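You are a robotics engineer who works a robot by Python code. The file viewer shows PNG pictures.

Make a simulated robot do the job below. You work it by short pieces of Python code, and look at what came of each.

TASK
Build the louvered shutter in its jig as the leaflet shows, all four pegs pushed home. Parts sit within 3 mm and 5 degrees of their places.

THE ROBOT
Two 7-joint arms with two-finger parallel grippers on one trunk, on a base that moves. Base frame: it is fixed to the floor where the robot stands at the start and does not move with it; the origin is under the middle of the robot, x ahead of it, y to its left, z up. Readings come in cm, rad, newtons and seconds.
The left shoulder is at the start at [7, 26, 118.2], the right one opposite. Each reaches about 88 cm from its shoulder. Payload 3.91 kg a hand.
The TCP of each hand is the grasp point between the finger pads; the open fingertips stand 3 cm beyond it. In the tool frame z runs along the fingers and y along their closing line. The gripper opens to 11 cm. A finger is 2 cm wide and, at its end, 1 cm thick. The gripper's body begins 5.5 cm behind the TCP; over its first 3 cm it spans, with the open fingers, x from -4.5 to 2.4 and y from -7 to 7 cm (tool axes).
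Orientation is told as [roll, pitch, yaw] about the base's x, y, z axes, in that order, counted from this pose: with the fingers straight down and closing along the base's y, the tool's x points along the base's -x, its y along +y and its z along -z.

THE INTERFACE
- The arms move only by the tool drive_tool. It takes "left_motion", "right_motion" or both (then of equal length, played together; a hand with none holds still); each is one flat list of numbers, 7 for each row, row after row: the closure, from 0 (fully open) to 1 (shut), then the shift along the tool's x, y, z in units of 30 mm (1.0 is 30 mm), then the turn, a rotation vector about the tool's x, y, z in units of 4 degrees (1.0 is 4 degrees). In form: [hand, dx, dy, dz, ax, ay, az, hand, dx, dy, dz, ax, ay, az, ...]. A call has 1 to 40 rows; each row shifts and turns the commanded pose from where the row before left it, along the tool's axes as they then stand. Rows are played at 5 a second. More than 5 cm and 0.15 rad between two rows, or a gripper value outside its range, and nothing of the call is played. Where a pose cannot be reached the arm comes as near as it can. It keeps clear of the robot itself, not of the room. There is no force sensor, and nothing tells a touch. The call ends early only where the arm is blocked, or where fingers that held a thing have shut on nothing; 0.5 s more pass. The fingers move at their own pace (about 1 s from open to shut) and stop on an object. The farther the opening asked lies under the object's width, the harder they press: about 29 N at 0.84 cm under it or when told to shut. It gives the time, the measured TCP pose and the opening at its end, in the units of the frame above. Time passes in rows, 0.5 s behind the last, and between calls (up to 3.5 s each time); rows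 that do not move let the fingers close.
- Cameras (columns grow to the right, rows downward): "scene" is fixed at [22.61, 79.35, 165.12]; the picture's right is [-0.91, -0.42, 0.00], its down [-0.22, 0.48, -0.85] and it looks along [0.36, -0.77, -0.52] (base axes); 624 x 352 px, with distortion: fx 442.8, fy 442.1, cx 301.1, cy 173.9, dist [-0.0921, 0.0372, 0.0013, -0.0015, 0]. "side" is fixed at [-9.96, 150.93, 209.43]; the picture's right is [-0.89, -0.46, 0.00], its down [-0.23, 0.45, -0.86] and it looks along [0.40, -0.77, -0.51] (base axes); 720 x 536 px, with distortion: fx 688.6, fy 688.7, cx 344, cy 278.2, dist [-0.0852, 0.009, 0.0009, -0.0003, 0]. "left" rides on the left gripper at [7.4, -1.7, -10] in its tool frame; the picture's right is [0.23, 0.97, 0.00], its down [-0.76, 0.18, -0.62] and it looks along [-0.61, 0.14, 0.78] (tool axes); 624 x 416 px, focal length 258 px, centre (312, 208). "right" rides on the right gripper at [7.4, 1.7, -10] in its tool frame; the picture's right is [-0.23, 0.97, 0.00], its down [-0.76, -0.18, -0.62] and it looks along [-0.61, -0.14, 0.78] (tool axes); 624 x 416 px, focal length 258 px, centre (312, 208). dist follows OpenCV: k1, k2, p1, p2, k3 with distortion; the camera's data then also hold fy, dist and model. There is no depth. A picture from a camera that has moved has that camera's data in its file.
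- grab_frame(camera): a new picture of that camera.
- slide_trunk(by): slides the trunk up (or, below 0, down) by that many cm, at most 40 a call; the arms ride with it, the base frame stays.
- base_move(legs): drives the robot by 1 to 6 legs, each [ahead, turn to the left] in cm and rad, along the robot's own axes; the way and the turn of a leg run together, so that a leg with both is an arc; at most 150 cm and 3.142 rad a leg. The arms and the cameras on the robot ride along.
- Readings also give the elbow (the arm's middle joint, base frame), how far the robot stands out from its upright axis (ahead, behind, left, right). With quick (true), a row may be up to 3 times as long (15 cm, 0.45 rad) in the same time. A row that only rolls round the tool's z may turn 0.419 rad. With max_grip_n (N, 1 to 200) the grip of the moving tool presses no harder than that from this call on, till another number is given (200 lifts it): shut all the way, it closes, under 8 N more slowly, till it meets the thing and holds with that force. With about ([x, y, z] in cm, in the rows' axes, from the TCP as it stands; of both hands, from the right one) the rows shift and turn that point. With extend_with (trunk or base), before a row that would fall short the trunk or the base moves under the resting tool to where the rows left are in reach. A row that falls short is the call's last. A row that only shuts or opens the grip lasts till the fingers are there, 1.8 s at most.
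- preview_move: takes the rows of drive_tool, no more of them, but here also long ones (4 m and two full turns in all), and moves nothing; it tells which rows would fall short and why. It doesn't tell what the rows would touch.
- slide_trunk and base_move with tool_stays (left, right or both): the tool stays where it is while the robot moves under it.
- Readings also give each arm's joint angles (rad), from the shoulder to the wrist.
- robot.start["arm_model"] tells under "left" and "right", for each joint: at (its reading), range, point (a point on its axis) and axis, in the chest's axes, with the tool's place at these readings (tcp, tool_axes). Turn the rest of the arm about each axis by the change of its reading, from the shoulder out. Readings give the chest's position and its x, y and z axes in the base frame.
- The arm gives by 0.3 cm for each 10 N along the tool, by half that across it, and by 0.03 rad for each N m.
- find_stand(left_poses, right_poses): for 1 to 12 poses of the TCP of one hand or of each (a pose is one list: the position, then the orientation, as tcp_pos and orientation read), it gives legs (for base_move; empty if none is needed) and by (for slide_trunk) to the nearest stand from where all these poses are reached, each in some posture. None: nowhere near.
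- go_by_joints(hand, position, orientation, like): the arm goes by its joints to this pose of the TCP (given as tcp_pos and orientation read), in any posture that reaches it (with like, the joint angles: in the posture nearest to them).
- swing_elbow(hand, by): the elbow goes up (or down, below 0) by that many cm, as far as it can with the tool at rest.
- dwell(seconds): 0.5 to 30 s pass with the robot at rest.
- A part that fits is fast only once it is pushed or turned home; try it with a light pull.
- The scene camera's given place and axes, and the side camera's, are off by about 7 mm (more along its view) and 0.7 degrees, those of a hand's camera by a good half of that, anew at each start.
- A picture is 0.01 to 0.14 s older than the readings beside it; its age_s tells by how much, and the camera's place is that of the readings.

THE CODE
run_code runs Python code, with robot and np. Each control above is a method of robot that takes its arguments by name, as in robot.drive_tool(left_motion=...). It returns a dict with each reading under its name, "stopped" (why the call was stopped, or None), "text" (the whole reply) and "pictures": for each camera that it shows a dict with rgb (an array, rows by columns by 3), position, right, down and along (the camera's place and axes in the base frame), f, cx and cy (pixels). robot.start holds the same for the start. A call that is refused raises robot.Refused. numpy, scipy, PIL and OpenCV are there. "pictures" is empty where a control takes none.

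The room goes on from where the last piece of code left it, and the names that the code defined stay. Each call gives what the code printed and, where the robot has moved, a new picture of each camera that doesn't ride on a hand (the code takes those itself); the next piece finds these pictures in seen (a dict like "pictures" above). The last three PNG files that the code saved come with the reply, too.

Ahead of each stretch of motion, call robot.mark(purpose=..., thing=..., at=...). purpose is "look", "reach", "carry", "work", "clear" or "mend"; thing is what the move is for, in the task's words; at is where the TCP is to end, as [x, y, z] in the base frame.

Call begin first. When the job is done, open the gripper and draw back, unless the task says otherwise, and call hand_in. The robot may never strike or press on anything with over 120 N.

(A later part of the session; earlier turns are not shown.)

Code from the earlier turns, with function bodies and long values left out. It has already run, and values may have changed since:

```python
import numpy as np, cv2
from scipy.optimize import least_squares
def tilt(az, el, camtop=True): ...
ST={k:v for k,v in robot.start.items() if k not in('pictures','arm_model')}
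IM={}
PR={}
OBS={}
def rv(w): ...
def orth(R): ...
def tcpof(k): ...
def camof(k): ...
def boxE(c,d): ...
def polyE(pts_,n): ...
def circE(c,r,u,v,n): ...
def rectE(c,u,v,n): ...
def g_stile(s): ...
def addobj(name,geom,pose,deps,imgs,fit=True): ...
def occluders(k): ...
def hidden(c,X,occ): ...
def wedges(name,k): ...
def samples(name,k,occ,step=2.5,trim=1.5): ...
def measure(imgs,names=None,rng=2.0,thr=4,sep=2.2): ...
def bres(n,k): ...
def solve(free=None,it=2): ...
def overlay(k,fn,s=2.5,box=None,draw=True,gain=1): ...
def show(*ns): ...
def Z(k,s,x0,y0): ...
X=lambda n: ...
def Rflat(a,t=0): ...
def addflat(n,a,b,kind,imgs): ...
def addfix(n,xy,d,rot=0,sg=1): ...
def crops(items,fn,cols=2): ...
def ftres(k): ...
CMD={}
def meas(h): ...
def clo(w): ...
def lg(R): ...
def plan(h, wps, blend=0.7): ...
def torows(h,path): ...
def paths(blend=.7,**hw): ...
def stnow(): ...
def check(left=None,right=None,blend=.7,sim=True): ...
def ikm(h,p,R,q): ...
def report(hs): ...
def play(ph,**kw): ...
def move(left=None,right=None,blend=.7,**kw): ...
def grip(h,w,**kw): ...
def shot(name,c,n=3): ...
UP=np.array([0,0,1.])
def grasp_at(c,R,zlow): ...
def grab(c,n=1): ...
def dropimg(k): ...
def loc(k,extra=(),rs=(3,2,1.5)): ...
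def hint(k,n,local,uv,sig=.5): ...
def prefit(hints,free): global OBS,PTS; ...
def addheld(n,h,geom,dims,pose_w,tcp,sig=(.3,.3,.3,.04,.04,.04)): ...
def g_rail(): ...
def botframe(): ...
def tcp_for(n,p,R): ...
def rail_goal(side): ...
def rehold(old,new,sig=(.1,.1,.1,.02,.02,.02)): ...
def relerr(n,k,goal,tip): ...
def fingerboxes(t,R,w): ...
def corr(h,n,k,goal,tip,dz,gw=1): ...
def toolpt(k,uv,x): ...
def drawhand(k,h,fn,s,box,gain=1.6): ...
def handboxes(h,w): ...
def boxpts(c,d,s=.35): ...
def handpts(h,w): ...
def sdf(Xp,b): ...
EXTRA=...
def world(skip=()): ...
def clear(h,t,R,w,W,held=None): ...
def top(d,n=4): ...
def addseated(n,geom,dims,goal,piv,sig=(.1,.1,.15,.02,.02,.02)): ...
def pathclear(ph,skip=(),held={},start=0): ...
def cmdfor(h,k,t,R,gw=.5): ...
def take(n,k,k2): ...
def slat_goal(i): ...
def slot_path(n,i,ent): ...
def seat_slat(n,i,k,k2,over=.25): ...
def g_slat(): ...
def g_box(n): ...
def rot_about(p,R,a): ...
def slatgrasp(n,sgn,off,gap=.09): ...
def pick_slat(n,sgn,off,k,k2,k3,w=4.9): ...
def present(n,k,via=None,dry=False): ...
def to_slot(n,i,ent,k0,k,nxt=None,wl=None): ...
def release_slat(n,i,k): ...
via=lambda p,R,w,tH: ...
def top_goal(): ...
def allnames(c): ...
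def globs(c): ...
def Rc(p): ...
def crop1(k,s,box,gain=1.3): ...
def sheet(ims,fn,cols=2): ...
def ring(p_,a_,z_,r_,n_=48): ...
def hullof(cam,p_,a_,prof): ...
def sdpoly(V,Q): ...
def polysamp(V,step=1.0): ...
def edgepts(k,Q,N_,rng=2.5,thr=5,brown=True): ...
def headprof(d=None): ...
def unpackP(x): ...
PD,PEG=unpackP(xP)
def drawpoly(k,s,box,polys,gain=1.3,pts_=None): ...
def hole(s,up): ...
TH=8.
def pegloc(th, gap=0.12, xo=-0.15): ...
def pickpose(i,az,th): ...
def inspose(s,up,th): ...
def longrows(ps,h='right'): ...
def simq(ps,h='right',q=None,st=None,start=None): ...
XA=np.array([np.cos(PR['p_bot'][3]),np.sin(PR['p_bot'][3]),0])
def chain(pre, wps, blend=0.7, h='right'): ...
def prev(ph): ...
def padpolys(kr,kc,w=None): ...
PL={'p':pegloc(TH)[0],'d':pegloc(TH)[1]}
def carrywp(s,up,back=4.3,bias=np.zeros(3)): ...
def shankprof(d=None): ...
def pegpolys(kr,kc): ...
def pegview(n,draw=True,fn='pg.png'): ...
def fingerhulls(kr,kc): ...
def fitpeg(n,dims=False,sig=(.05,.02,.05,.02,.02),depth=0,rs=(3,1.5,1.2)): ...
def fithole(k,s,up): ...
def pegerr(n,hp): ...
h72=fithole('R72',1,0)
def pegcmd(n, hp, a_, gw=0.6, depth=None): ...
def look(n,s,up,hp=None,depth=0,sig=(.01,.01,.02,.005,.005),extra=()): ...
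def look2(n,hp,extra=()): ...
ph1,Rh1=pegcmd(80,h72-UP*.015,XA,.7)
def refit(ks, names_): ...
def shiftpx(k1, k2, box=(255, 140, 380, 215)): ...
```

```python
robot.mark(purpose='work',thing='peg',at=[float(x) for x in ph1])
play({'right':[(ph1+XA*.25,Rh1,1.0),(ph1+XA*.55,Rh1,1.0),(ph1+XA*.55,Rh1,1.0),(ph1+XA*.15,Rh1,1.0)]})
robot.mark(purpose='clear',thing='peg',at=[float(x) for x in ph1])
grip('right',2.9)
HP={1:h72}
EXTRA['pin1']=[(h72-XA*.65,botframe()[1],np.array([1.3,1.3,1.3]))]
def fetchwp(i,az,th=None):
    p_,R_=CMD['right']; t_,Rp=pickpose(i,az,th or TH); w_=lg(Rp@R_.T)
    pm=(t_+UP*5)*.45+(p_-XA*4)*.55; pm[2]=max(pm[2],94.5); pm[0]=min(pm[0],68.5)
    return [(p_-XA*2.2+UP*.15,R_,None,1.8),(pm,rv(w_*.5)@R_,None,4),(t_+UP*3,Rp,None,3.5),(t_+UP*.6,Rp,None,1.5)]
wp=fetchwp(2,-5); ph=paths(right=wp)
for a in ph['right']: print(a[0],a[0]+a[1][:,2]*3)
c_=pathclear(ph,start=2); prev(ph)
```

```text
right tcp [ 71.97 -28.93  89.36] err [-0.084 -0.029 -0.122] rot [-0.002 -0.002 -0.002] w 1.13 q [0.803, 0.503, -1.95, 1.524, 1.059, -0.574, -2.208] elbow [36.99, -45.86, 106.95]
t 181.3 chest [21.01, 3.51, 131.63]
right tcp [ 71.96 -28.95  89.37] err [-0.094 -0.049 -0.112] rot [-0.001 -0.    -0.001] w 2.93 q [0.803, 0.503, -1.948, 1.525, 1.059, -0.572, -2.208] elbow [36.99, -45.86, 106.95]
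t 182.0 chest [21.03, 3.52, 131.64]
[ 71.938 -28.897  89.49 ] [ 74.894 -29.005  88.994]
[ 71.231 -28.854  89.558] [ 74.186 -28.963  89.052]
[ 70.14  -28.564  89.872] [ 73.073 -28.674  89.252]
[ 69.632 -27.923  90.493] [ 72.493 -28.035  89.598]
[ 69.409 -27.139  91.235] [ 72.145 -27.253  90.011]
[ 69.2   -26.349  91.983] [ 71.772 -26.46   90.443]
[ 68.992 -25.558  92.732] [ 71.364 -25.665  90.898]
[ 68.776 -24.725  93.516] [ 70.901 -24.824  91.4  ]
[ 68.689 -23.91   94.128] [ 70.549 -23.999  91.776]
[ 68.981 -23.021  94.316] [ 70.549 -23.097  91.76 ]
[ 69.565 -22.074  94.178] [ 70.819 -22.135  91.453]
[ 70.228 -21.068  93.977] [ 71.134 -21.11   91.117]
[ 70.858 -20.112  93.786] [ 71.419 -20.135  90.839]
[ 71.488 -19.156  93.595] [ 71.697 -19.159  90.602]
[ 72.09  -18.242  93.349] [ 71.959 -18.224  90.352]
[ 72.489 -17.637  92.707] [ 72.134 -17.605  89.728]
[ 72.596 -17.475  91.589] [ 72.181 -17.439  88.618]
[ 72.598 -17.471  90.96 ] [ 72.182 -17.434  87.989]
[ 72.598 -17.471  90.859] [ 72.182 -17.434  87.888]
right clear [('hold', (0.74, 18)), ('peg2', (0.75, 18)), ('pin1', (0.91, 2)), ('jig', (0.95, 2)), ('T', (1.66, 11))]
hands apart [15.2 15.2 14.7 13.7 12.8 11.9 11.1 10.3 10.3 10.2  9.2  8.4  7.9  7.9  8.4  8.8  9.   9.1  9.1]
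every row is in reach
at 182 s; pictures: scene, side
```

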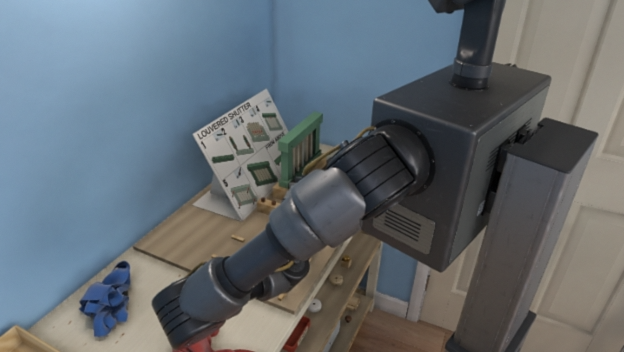

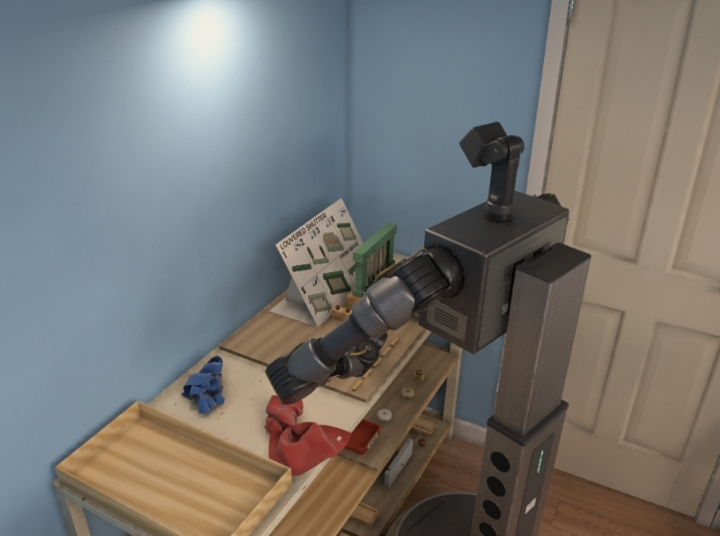

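```python
shot('R85','right'); shot('L85','left'); loc(['R85','L85'])
def seatfit(ks,hp,free=3):
    Y_=np.cross(UP,XA); B_=np.array([XA,Y_,UP]); x=np.zeros(3); sg=np.array([.3,.1,.04])
    for rg in (2.5,1.5,1.2):
        ob=[]
        for k in ks:
            c=camof(k); Q,N_=polysamp(hullof(c,hp+x@B_,-XA,headprof()),.7); ok=np.ones(len(Q),bool)
            for V in fingerhulls('R'+k[1:],k): ok&=sdpoly(V,Q)>1.5
            if ok.sum()<5: continue
            M,_,_=edgepts(k,Q[ok],N_[ok],rng=rg,thr=2.5,brown=False); ob.append((c,M))
        so=least_squares(lambda x:np.concatenate([sdpoly(hullof(c,hp+x@B_,-XA,headprof()),M)/.7 for c,M in ob]+[x/sg]),x+1e-4,loss='soft_l1',f_scale=.6); x=so.x
    print('seat',ks,x,[len(M) for c,M in ob]); return x
seatfit(['R85'],h72)
im1=drawpoly('R85',7,(235,100,375,212),[hullof(camof('R85'),h72,-XA,headprof()[j:]) for j in (0,2)],1.6)
def fetchwp(i,az,th=None):
    p_,R_=CMD['right']; t_,Rp=pickpose(i,az,th or TH); w_=lg(Rp@R_.T)
    pm=(t_+UP*5)*.5+(p_-XA*4)*.5; pm[2]=max(pm[2],94.5); pm[0]=min(pm[0],67.8)
    return [(p_-XA*2.8+UP*.15,R_,None,1.8),(pm,rv(w_*.5)@R_,None,4),(t_+UP*3,Rp,None,3.5),(t_+UP*.6,Rp,None,1.5)]
wp=fetchwp(2,-5); c_=pathclear(paths(right=wp),start=2)
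if c_['right']>.6:
    t2,R2_=pickpose(2,-5,TH)
    robot.mark(purpose='reach',thing='peg',at=[float(x) for x in t2])
    move(right=wp)
    shot('R86','right'); shot('L86','left'); loc(['R86','L86'])
    t_,R_=tcpof('R86'); print(R_.T@(PEG[2]-t_))
    sheet([im1,drawpoly('R86',7,(235,100,375,212),[hullof(camof('R86'),PEG[i],UP,headprof()[j:]) for i in (2,3) for j in (0,2)])],'pg.png')
```

```text
R85 (2250, 0.268) vis-read [-0.019 -0.038 -0.   ] vis-cmd [-0.144 -0.009 -0.127] [ 0.001 -0.002 -0.001]
L85 (2250, 0.268) vis-read [-0.098  0.079  0.023] vis-cmd [ 0.107  0.141 -0.091] [-0.002 -0.001 -0.003]
seat ['R85'] [-0.1   -0.014  0.032] [123]
right clear [('hold', (0.74, 18)), ('peg2', (0.75, 18)), ('jig', (1.13, 2)), ('pin1', (1.2, 2)), ('peg3', (1.97, 18))]
hands apart [15.2 15.3 15.  13.9 12.8 11.9 10.9 10.   9.6  9.7  8.9  8.1  7.6  7.6  8.2  8.7  9.   9.1  9.1]
right tcp [ 72.79 -17.53  90.83] err [ 0.192 -0.059 -0.029] rot [-0.005 -0.002 -0.001] w 2.93 q [1.4, -0.12, -1.873, 0.846, -1.351, 0.148, -0.817] elbow [56.4, -27.84, 124.48]
t 186.3 chest [21.07, 3.73, 131.66]
R86 (1528, 0.289) vis-read [-0.031  0.069  0.002] vis-cmd [ 0.098  0.038 -0.008] [-0.005 -0.005 -0.002]
L86 (1528, 0.289) vis-read [-0.1    0.113 -0.021] vis-cmd [ 0.088  0.129 -0.135] [-0.003 -0.    -0.002]
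[-0.144  0.031  3.876]
at 186 s; pictures: scene, side, pg.png
```

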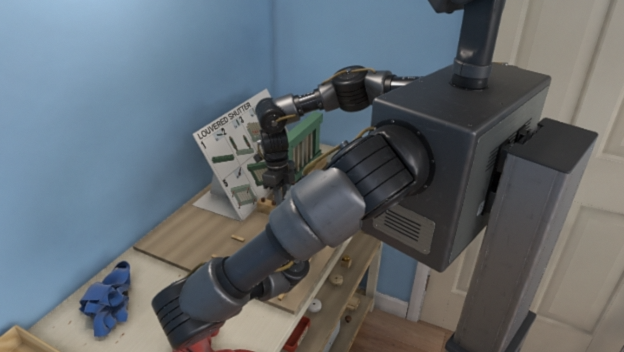

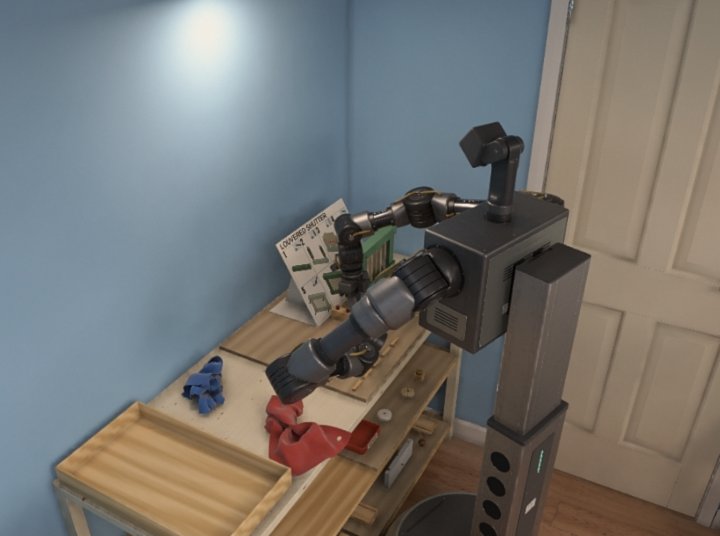

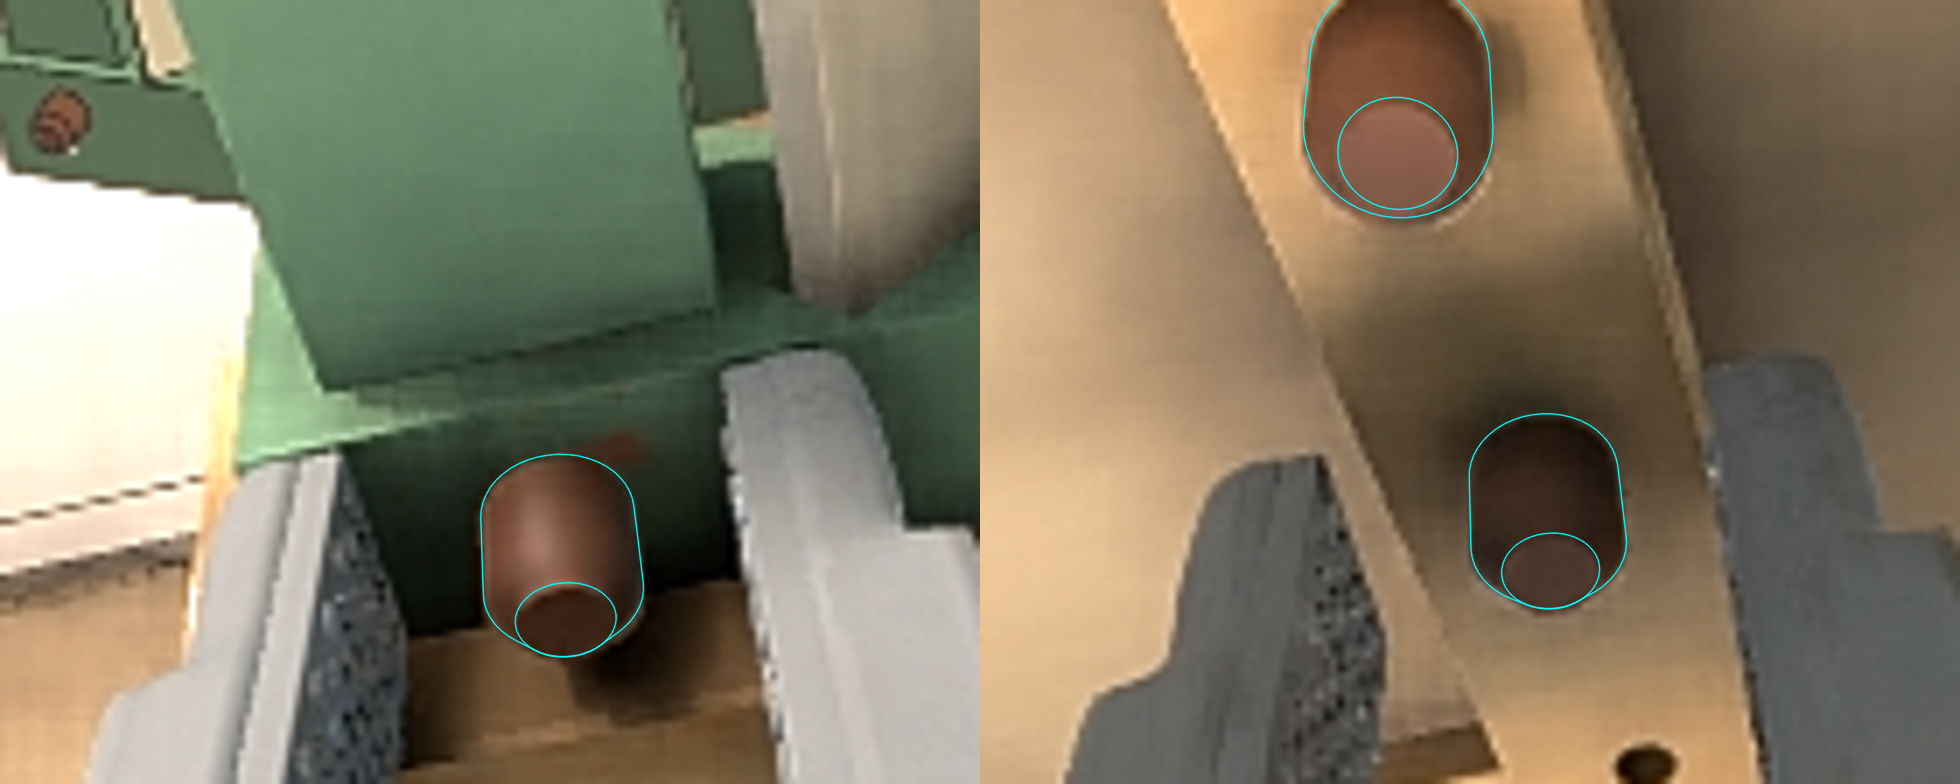

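```python
def gripPeg(i,n,t_goal,R_goal):
    tc_,Rq=cmdfor('right','R%d'%n,t_goal,R_goal)
    robot.mark(purpose='reach',thing='peg',at=[float(x) for x in t_goal])
    pre=paths(right=[(tc_,Rq,None,.5)],blend=.3)['right']
    play({'right':list(pre)+[(tc_,Rq,1.0)]})
    k='R%d'%(n+1); shot(k,'right'); shot('L%d'%(n+1),'left'); loc([k,'L%d'%(n+1)])
    t_,R_=tcpof(k); PL['p']=R_.T@(PEG[i]-t_); PL['d']=R_.T@-UP; print(PL); PL['p'][1]=-.013; PL['d'][1]=-.005
    sheet([drawpoly(k,7,(235,100,375,212),pegpolys(k,k)[:2],1.8)],'pg.png',1); del EXTRA['peg%d'%i]
gripPeg(2,86,t2,R2_)
def carrywp(s,up,back=4.1,bias=np.zeros(3)):
    p_,R_=CMD['right']; ti,Ri=inspose(s,up,TH); w_=lg(Ri@R_.T); th_=ti-XA*back-bias
    pm=(p_+UP*5)*.5+(th_-XA*2)*.5; pm[2]=max(pm[2],95); pm[0]=min(pm[0],65.5)
    return [(p_+UP*5.1,R_,None,1.8),(pm,rv(w_*.5)@R_,None,4),(th_-XA*1.8+UP*.8,rv(w_*.96)@R_,None,3.5),(th_,Ri,None,1.0)]
wp=carrywp(-1,0); ph=paths(right=wp)
for a in ph['right']: print(a[0],a[0]+a[1]@(PL['p']+PL['d']*3.5),top(clear('right',a[0],a[1],1.2,world(),'pegH'))[:2])
pathclear(ph,held={'right':'pegH'},start=4); check(right=wp)
```

```text
right tcp [ 72.53 -17.6   90.02] err [ 0.03  -0.092 -0.247] rot [0.004 0.001 0.006] w 2.82 q [1.421, -0.127, -1.972, 0.874, -1.278, 0.229, -0.78] elbow [56.36, -27.53, 125.14]
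t 187.8 chest [21.06, 3.71, 131.66]
R87 (1444, 0.275) vis-read [0.024 0.005 0.028] vis-cmd [ 0.053  0.06  -0.113] [-0.    -0.005  0.007]
L87 (1444, 0.275) vis-read [-0.083  0.115  0.015] vis-cmd [ 0.095  0.121 -0.084] [-0.002 -0.    -0.003]
{'p': array([-0.086,  0.023,  3.167]), 'd': array([0.137, 0.003, 0.991])}
[ 72.5   -17.508  90.401] [ 71.953 -17.416  83.779] [('hold', -1.38), ('board', 0.28)]
[ 72.5   -17.508  91.262] [ 71.953 -17.416  84.64 ] [('hold', -1.38), ('board', 1.14)]
[ 72.499 -17.511  92.893] [ 71.953 -17.419  86.271] [('hold', -0.8), ('peg3', 2.52)]
[ 72.37  -17.806  94.478] [ 71.92  -17.72   87.848] [('hold', 0.78), ('peg3', 2.94)]
[ 71.739 -19.256  95.223] [ 71.759 -19.198  88.578] [('hold', 1.49), ('T', 1.93)]
[ 70.692 -21.662  95.272] [ 71.491 -21.649  88.675] [('T', 0.91), ('rL', 2.6)]
[ 69.58  -24.216  95.214] [ 71.194 -24.247  88.767] [('T', 1.41), ('rL', 2.53)]
[ 68.469 -26.769  95.156] [ 70.872 -26.841  88.96 ] [('T', 2.63), ('jig', 2.82)]
[ 67.357 -29.323  95.097] [ 70.513 -29.431  89.25 ] [('pin1', 2.98), ('jig', 3.24)]
[ 66.3   -31.887  94.999] [ 70.159 -32.026  89.59 ] [('jig', 3.69), ('pin1', 3.99)]
[ 65.651 -34.397  94.643] [ 70.122 -34.559  89.729] [('jig', 3.78), ('bot', 4.56)]
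[ 65.467 -37.142  93.898] [ 70.515 -37.322  89.581] [('jig', 3.34), ('bot', 4.1)]
[ 65.435 -39.918  93.041] [ 70.982 -40.11   89.386] [('jig', 2.74), ('bot', 3.58)]
[ 65.407 -42.694  92.181] [ 71.366 -42.892  89.247] [('jig', 2.24), ('bot', 3.14)]
[ 65.378 -45.471  91.321] [ 71.657 -45.667  89.153] [('jig', 1.86), ('bot', 2.8)]
[ 65.426 -48.027  90.498] [ 71.915 -48.216  89.08 ] [('jig', 1.55), ('bot', 2.5)]
[ 65.861 -49.45   89.862] [ 72.442 -49.631  88.962] [('jig', 1.14), ('bot', 1.95)]
[ 66.613 -49.714  89.452] [ 73.224 -49.89   88.797] [('jig', 0.91), ('bot', 1.17)]
[ 67.061 -49.729  89.252] [ 73.682 -49.902  88.701] [('bot', 0.72), ('jig', 0.82)]
[ 67.134 -49.731  89.219] [ 73.756 -49.904  88.686] [('bot', 0.64), ('jig', 0.8)]
right clear [('bot', (0.64, 19)), ('jig', (0.8, 19)), ('T', (0.91, 5)), ('hold', (1.49, 4)), ('rR', (1.55, 19))]
hands apart [ 9.1  9.   8.8  8.7  8.9  9.9 11.7 13.9 16.2 17.6 19.6 22.1 24.9 27.8 30.6 33.3 35.  35.5 35.6 35.6]
20 rows; every row is in reach
right 5 [ 70.7 -21.7  95.3] [ 1.54  0.15 -1.9   1.44 -1.2  -0.03 -0.52] e0.000 m0.27 elbow [ 54. -38. 130.] wrist [ 69. -22. 122.]
right 11 [ 65.5 -37.1  93.9] [ 1.25  0.87 -1.91  1.99 -0.23 -0.83 -1.33] e0.000 m0.52 elbow [ 34. -57. 122.] wrist [ 49. -42. 112.]
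right 17 [ 66.6 -49.7  89.5] [ 0.74  0.89 -1.77  1.42  0.83 -0.15 -1.91] e0.000 m0.64 elbow [ 27. -55. 112.] wrist [ 40. -50.  93.]
right 19 [ 67.1 -49.7  89.2] [ 0.71  0.87 -1.72  1.38  0.83 -0.12 -1.92] e0.000 m0.64 elbow [ 27. -54. 111.] wrist [ 41. -50.  93.]
at 188 s; pictures: scene, side, pg.png
```

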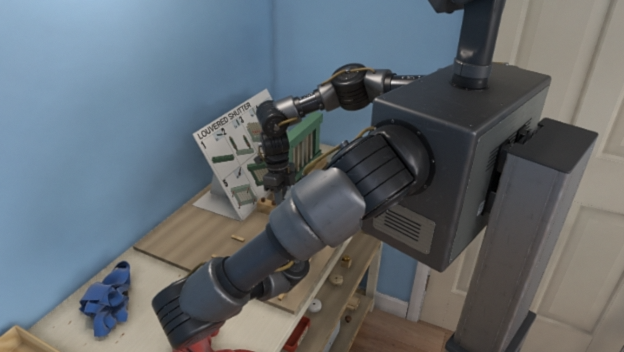

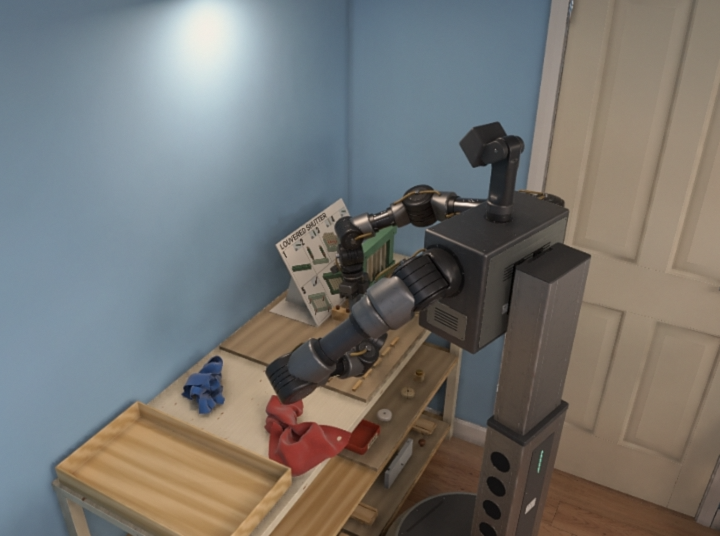

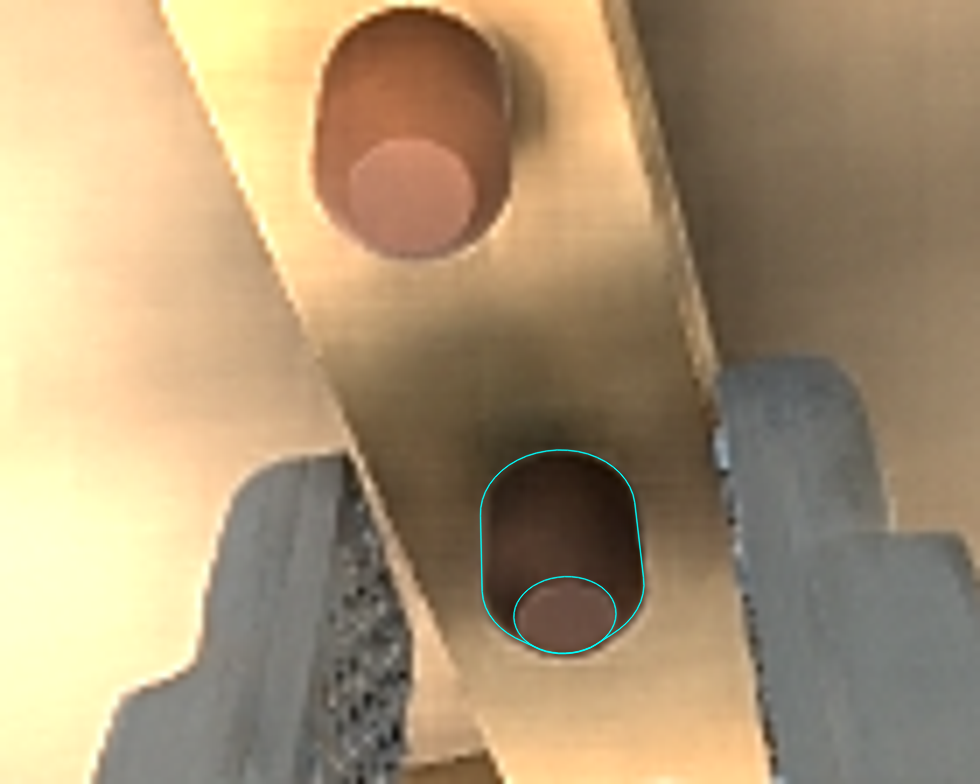

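```python
p_,Rq=CMD['right']; pn=p_+UP*.2
robot.mark(purpose='mend',thing='peg',at=[float(x) for x in pn])
play({'right':[(p_,Rq,clo(3.2)),(pn,Rq,clo(3.2)),(pn,Rq,clo(3.2)),(pn,Rq,1.0)]})
k='R88'; shot(k,'right'); shot('L88','left'); loc([k,'L88'])
t_,R_=tcpof(k); PL['p']=R_.T@(PEG[2]-t_); PL['d']=R_.T@-UP; print(PL); PL['p'][1]=-.013; PL['d'][1]=-.005
sheet([drawpoly(k,7,(235,100,375,212),pegpolys(k,k)[:2]+[hullof(camof(k),PEG[3],UP,headprof())],1.8)],'pg.png',1)
refit(['R88','L88'],['p_hold'])
```

```text
right tcp [ 72.55 -17.61  90.3 ] err [ 0.05  -0.102 -0.167] rot [ 0.001 -0.002  0.001] w 1.14 q [1.424, -0.12, -1.965, 0.887, -1.283, 0.225, -0.77] elbow [56.22, -28.02, 125.1]
t 189.0 chest [21.06, 3.71, 131.66]
R88 (1452, 0.296) vis-read [-0.014  0.079  0.047] vis-cmd [ 0.     0.014 -0.045] [-0.    -0.003 -0.   ]
L88 (1452, 0.296) vis-read [-0.081  0.116 -0.001] vis-cmd [ 0.097  0.122 -0.1  ] [-0.002 -0.    -0.003]
{'p': array([ 0.005, -0.024,  3.425]), 'd': array([0.139, 0.002, 0.99 ])}
['R88', 'L88'] (1449, 0.257)
   p_hold [ 73.847 -17.454]
at 189 s; pictures: scene, side, pg.png
```

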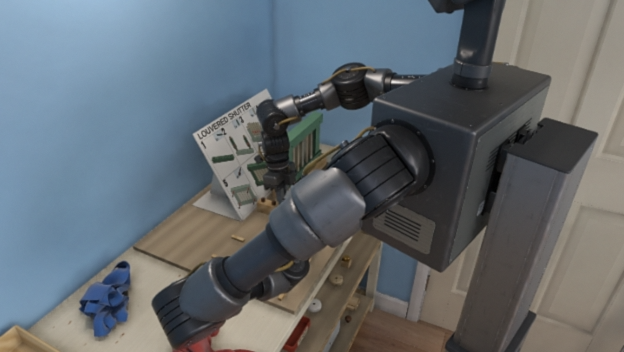

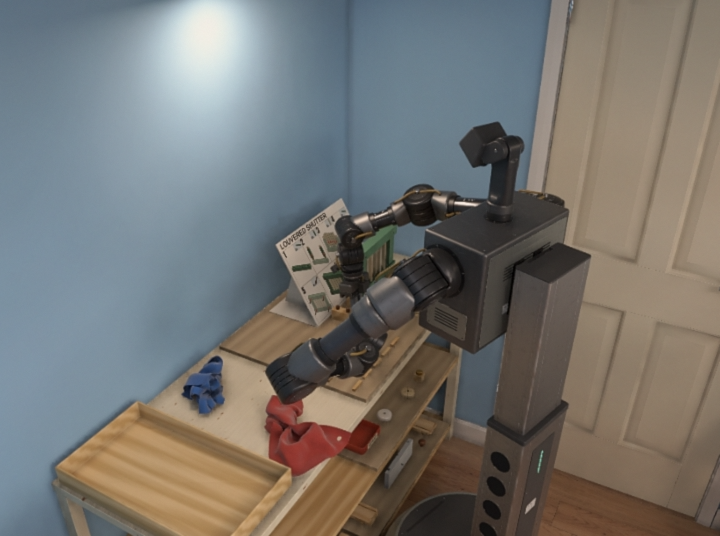

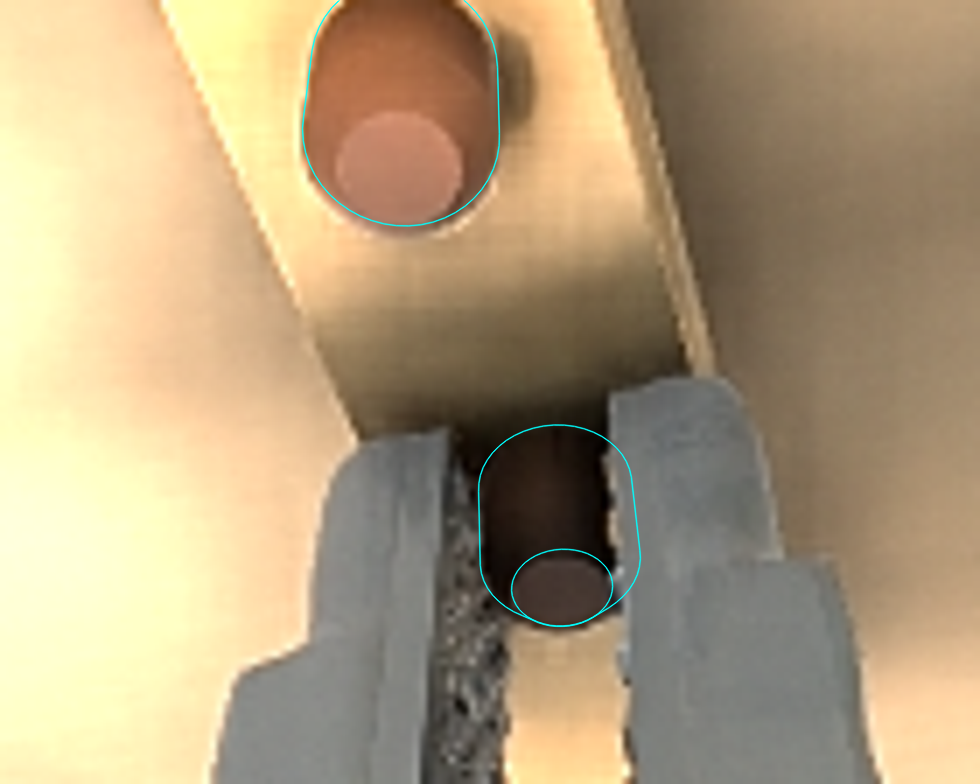

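```python
PL['p'][0]=-.06
def inspose2(s,up):
    R_=tilt(np.degrees(PR['p_bot'][3]),np.degrees(np.arcsin(PL['d'][0]))+.5); return hole(s,up)[0]-R_@PL['p'],R_
p_,R_=CMD['right']; ti,Ri=inspose2(-1,0); w_=lg(Ri@R_.T); th_=ti-XA*4.05
wp=[(p_+UP*5,R_,None,1.8),(np.array([68.8,-21.5,95.3]),rv(w_*.17)@R_,None,4),(np.array([65.2,-34,94.5]),rv(w_*.52)@R_,None,4),(th_-XA*1.8+UP*.8,rv(w_*.96)@R_,None,3.5),(th_,Ri,None,1.0)]
ph=paths(right=wp); c_=pathclear(ph,held={'right':'pegH'},start=4)
if c_['right']>.4:
    robot.mark(purpose='carry',thing='peg',at=[float(x) for x in ti])
    move(right=wp)
    shot('R89','right'); shot('L89','left'); loc(['R89','L89'])
    fitpeg(89,False,(.04,.015,.03,.012,.012)); h89=fithole('R89',-1,0); pegerr(89,h89); pegview(89)
    seatfit(['L89'],h72)
    crops([('R89',1.5,(0,0,624,416),True,1.2),('L89',6,(170,0,330,170),False,1.2)],'a.png',2)
```

```text
right clear [('bot', (0.49, 19)), ('jig', (0.74, 19)), ('hold', (1.31, 4)), ('rR', (1.46, 19)), ('T', (1.61, 6))]
hands apart [ 9.1  9.   8.8  8.5  8.2  8.6 10.3 13.  15.3 17.  19.3 22.  24.9 27.9 30.7 33.4 35.  35.4 35.6 35.6]
right tcp [ 66.97 -49.85  89.03] err [-0.065 -0.109 -0.187] rot [ 0.003  0.001 -0.003] w 1.13 q [0.852, 0.845, -1.988, 1.363, 0.941, -0.211, -1.82] elbow [29.3, -54.43, 113.07]
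t 193.3 chest [20.98, 3.67, 131.68]
R89 (2021, 0.254) vis-read [ 0.025 -0.027 -0.016] vis-cmd [ 0.012 -0.044 -0.136] [0.005 0.001 0.002]
L89 (2021, 0.254) vis-read [-0.056  0.098 -0.049] vis-cmd [ 0.1    0.1   -0.079] [-0.001 -0.    -0.003]
peg {'p': array([-0.068, -0.028,  3.43 ]), 'd': array([ 0.123, -0.001,  0.992])} [33, 53, 28] 0.20945400870022013 
hole R89 dy dz r [-0.    -0.022  0.313]
tip [-0.487 -0.01  -0.219] head [-4.034 -0.021 -0.127] dir [ 1.     0.003 -0.026]
seat ['L89'] [-0.08   0.136 -0.02 ] [48]
at 193 s; pictures: scene, side, pg.png, a.png
```

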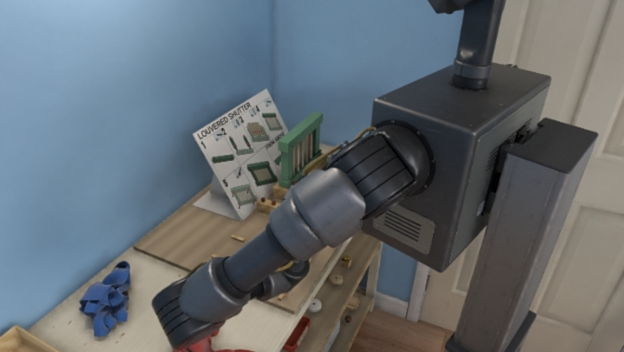

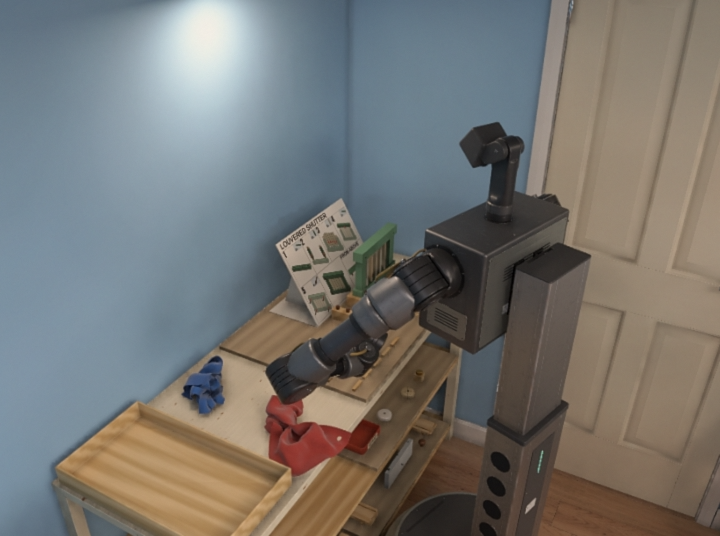

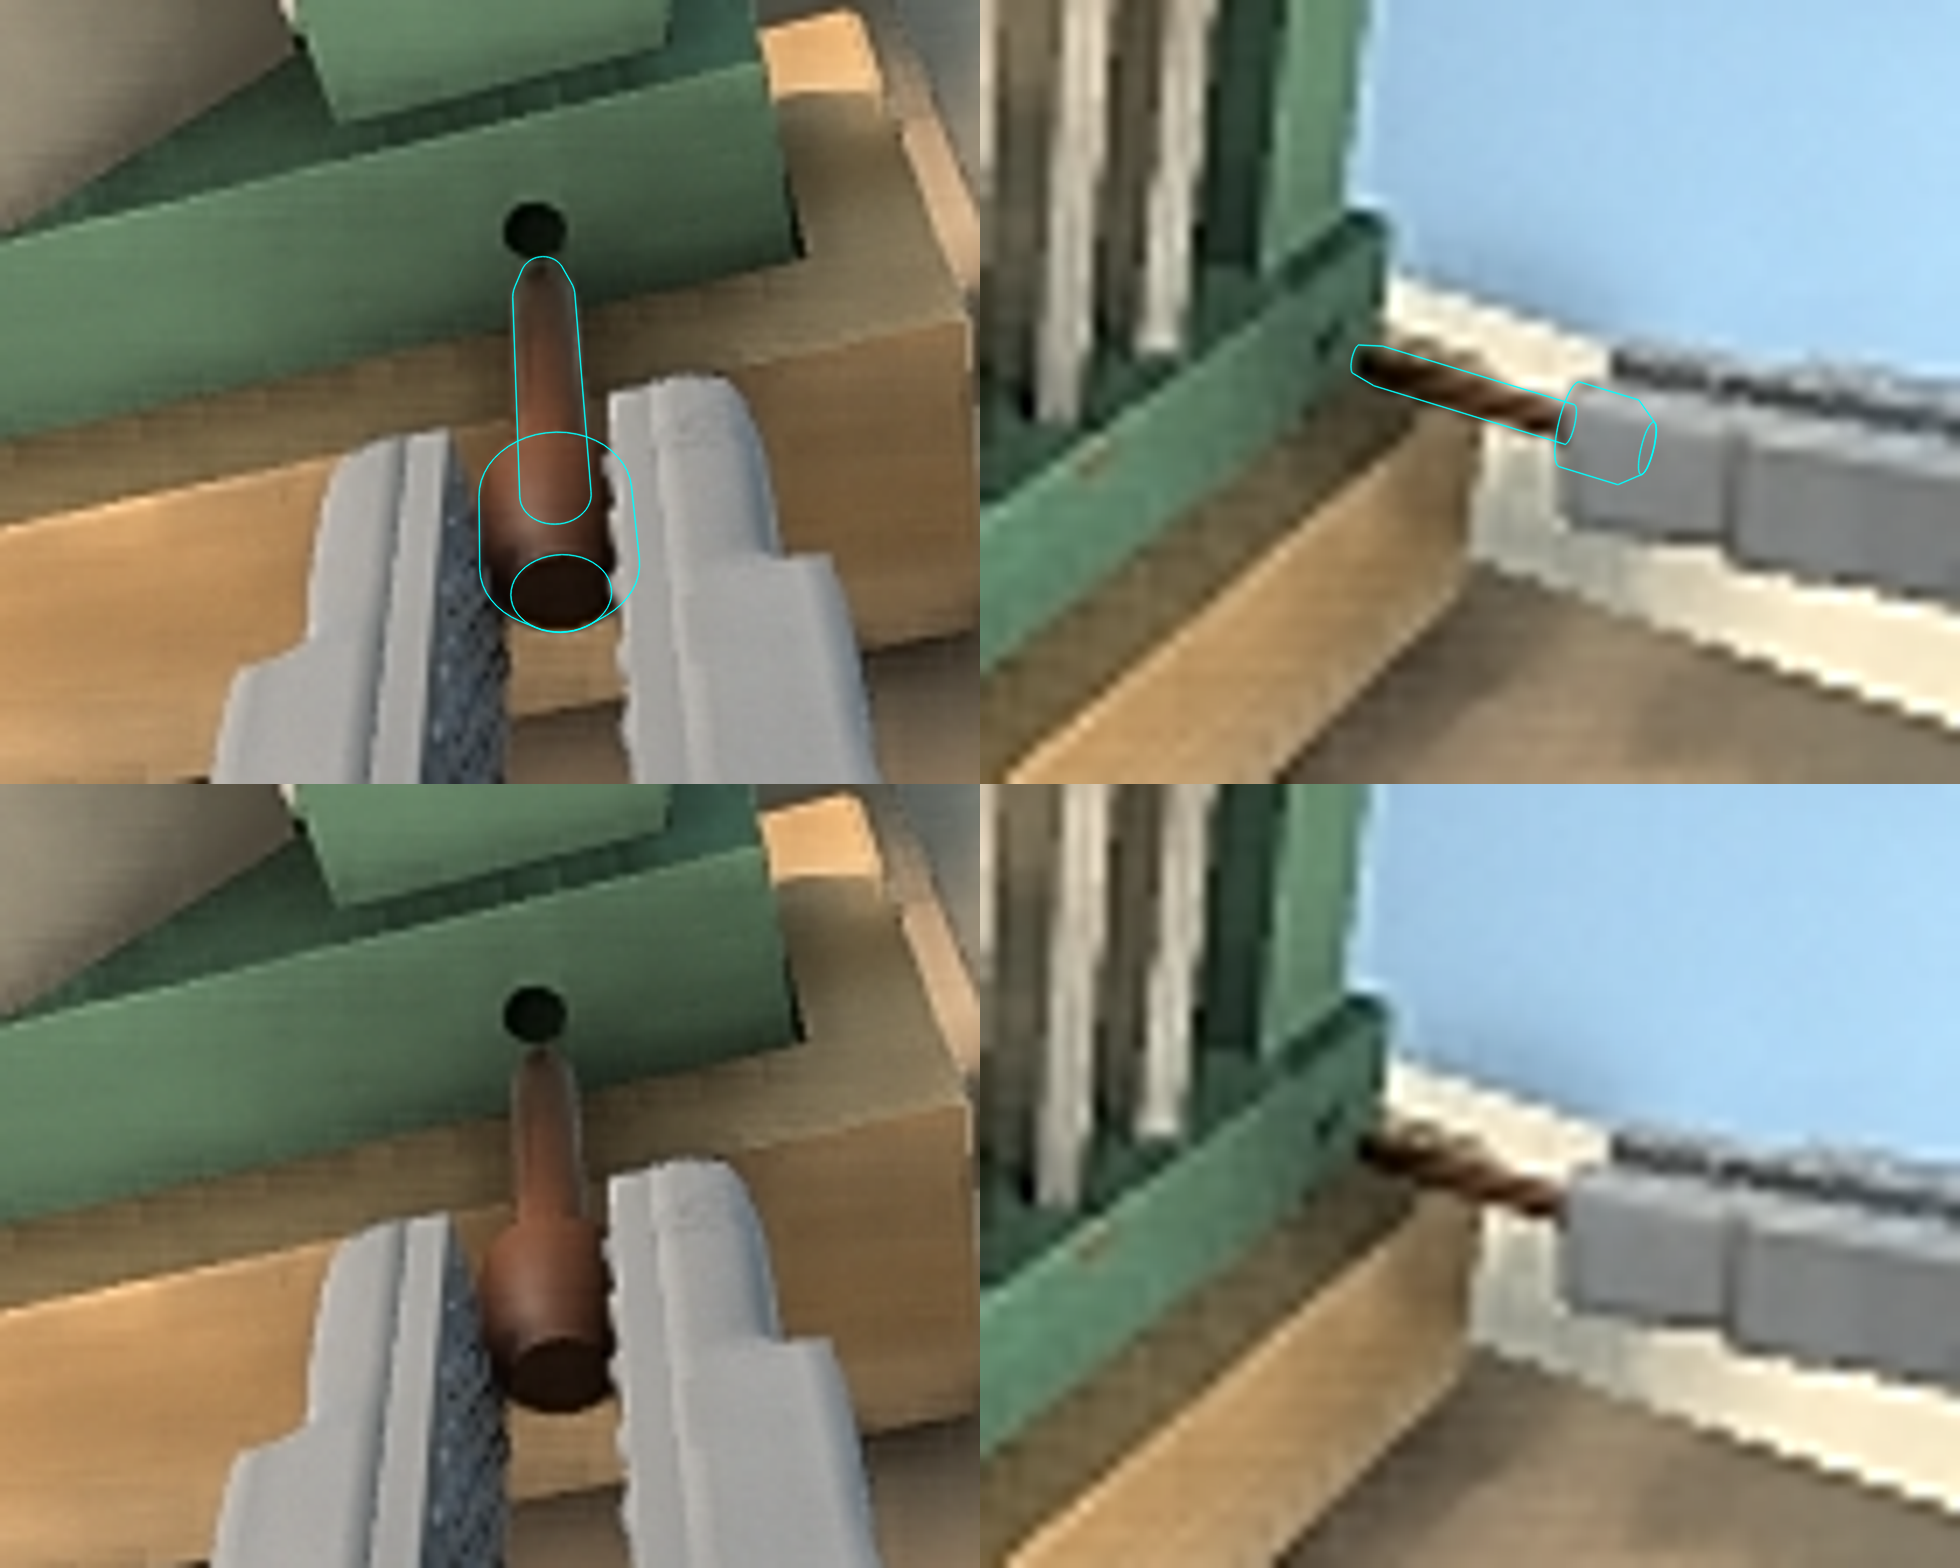

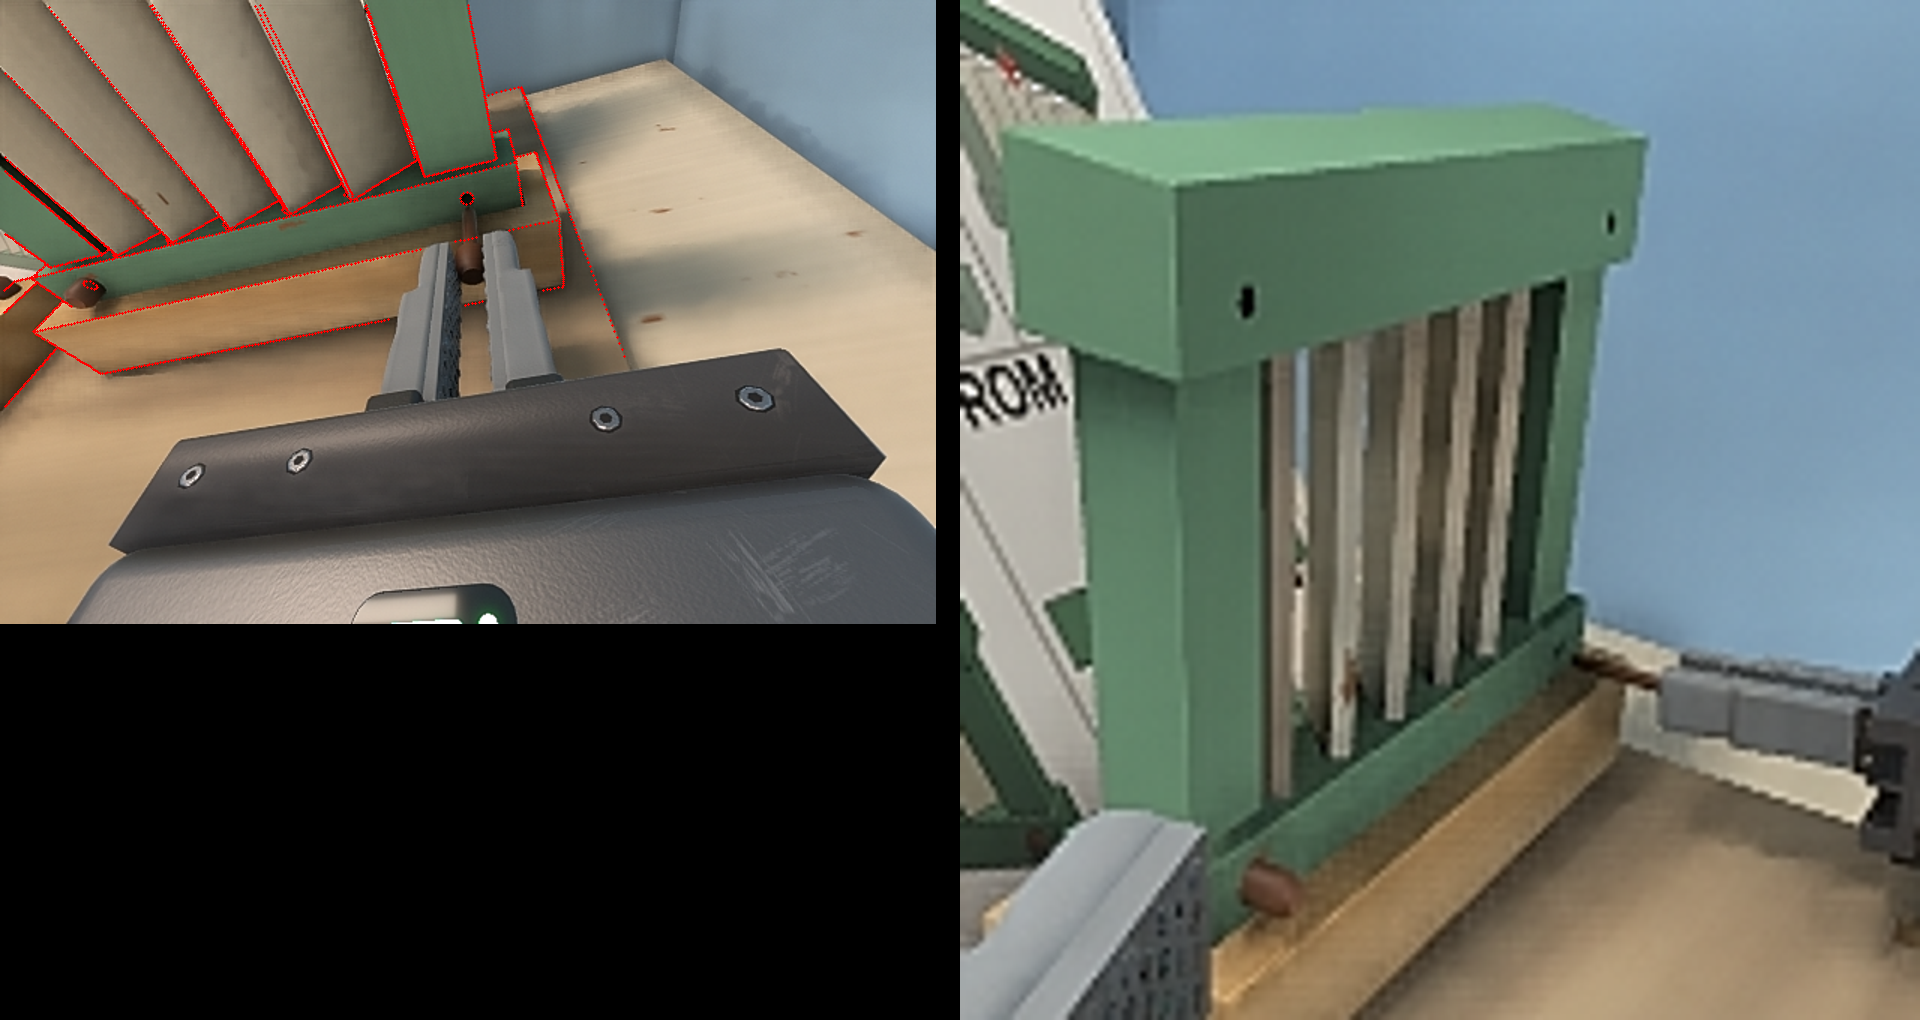

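```python
seatfit(['R89','L89','R85'],h72)
ph2,Rh2=pegcmd(89,h89,XA,.8)
robot.mark(purpose='carry',thing='peg',at=[float(x) for x in ph2])
move(right=[(ph2-XA*(PD['l2']+.13),Rh2,None,.3)],blend=.3)
look(90,-1,0,h89)
```

```text
seat ['R89', 'L89', 'R85'] [-0.024  0.002 -0.042] [102, 48, 121]
right tcp [ 67.43 -49.72  89.29] err [ 0.049  0.005 -0.003] rot [ 0.003  0.002 -0.002] w 1.13 q [0.86, 0.829, -2.016, 1.342, 0.974, -0.215, -1.806] elbow [29.72, -54.1, 112.85]
t 194.1 chest [21.0, 3.68, 131.65]
R90 (2041, 0.263) vis-read [-0.047  0.05  -0.052] vis-cmd [-0.018  0.057 -0.093] [0.004 0.003 0.004]
L90 (2041, 0.263) vis-read [-0.061  0.106 -0.065] vis-cmd [ 0.105  0.108 -0.089] [-0.002 -0.    -0.003]
peg {'p': array([-0.069, -0.025,  3.424]), 'd': array([ 0.119, -0.001,  0.993])} [33, 53, 30] 0.21766725978934787 
tip [-0.171  0.111  0.017] head [-3.718  0.102  0.055] dir [ 1.     0.002 -0.011]
at 194 s; pictures: scene, side, pg.png
```

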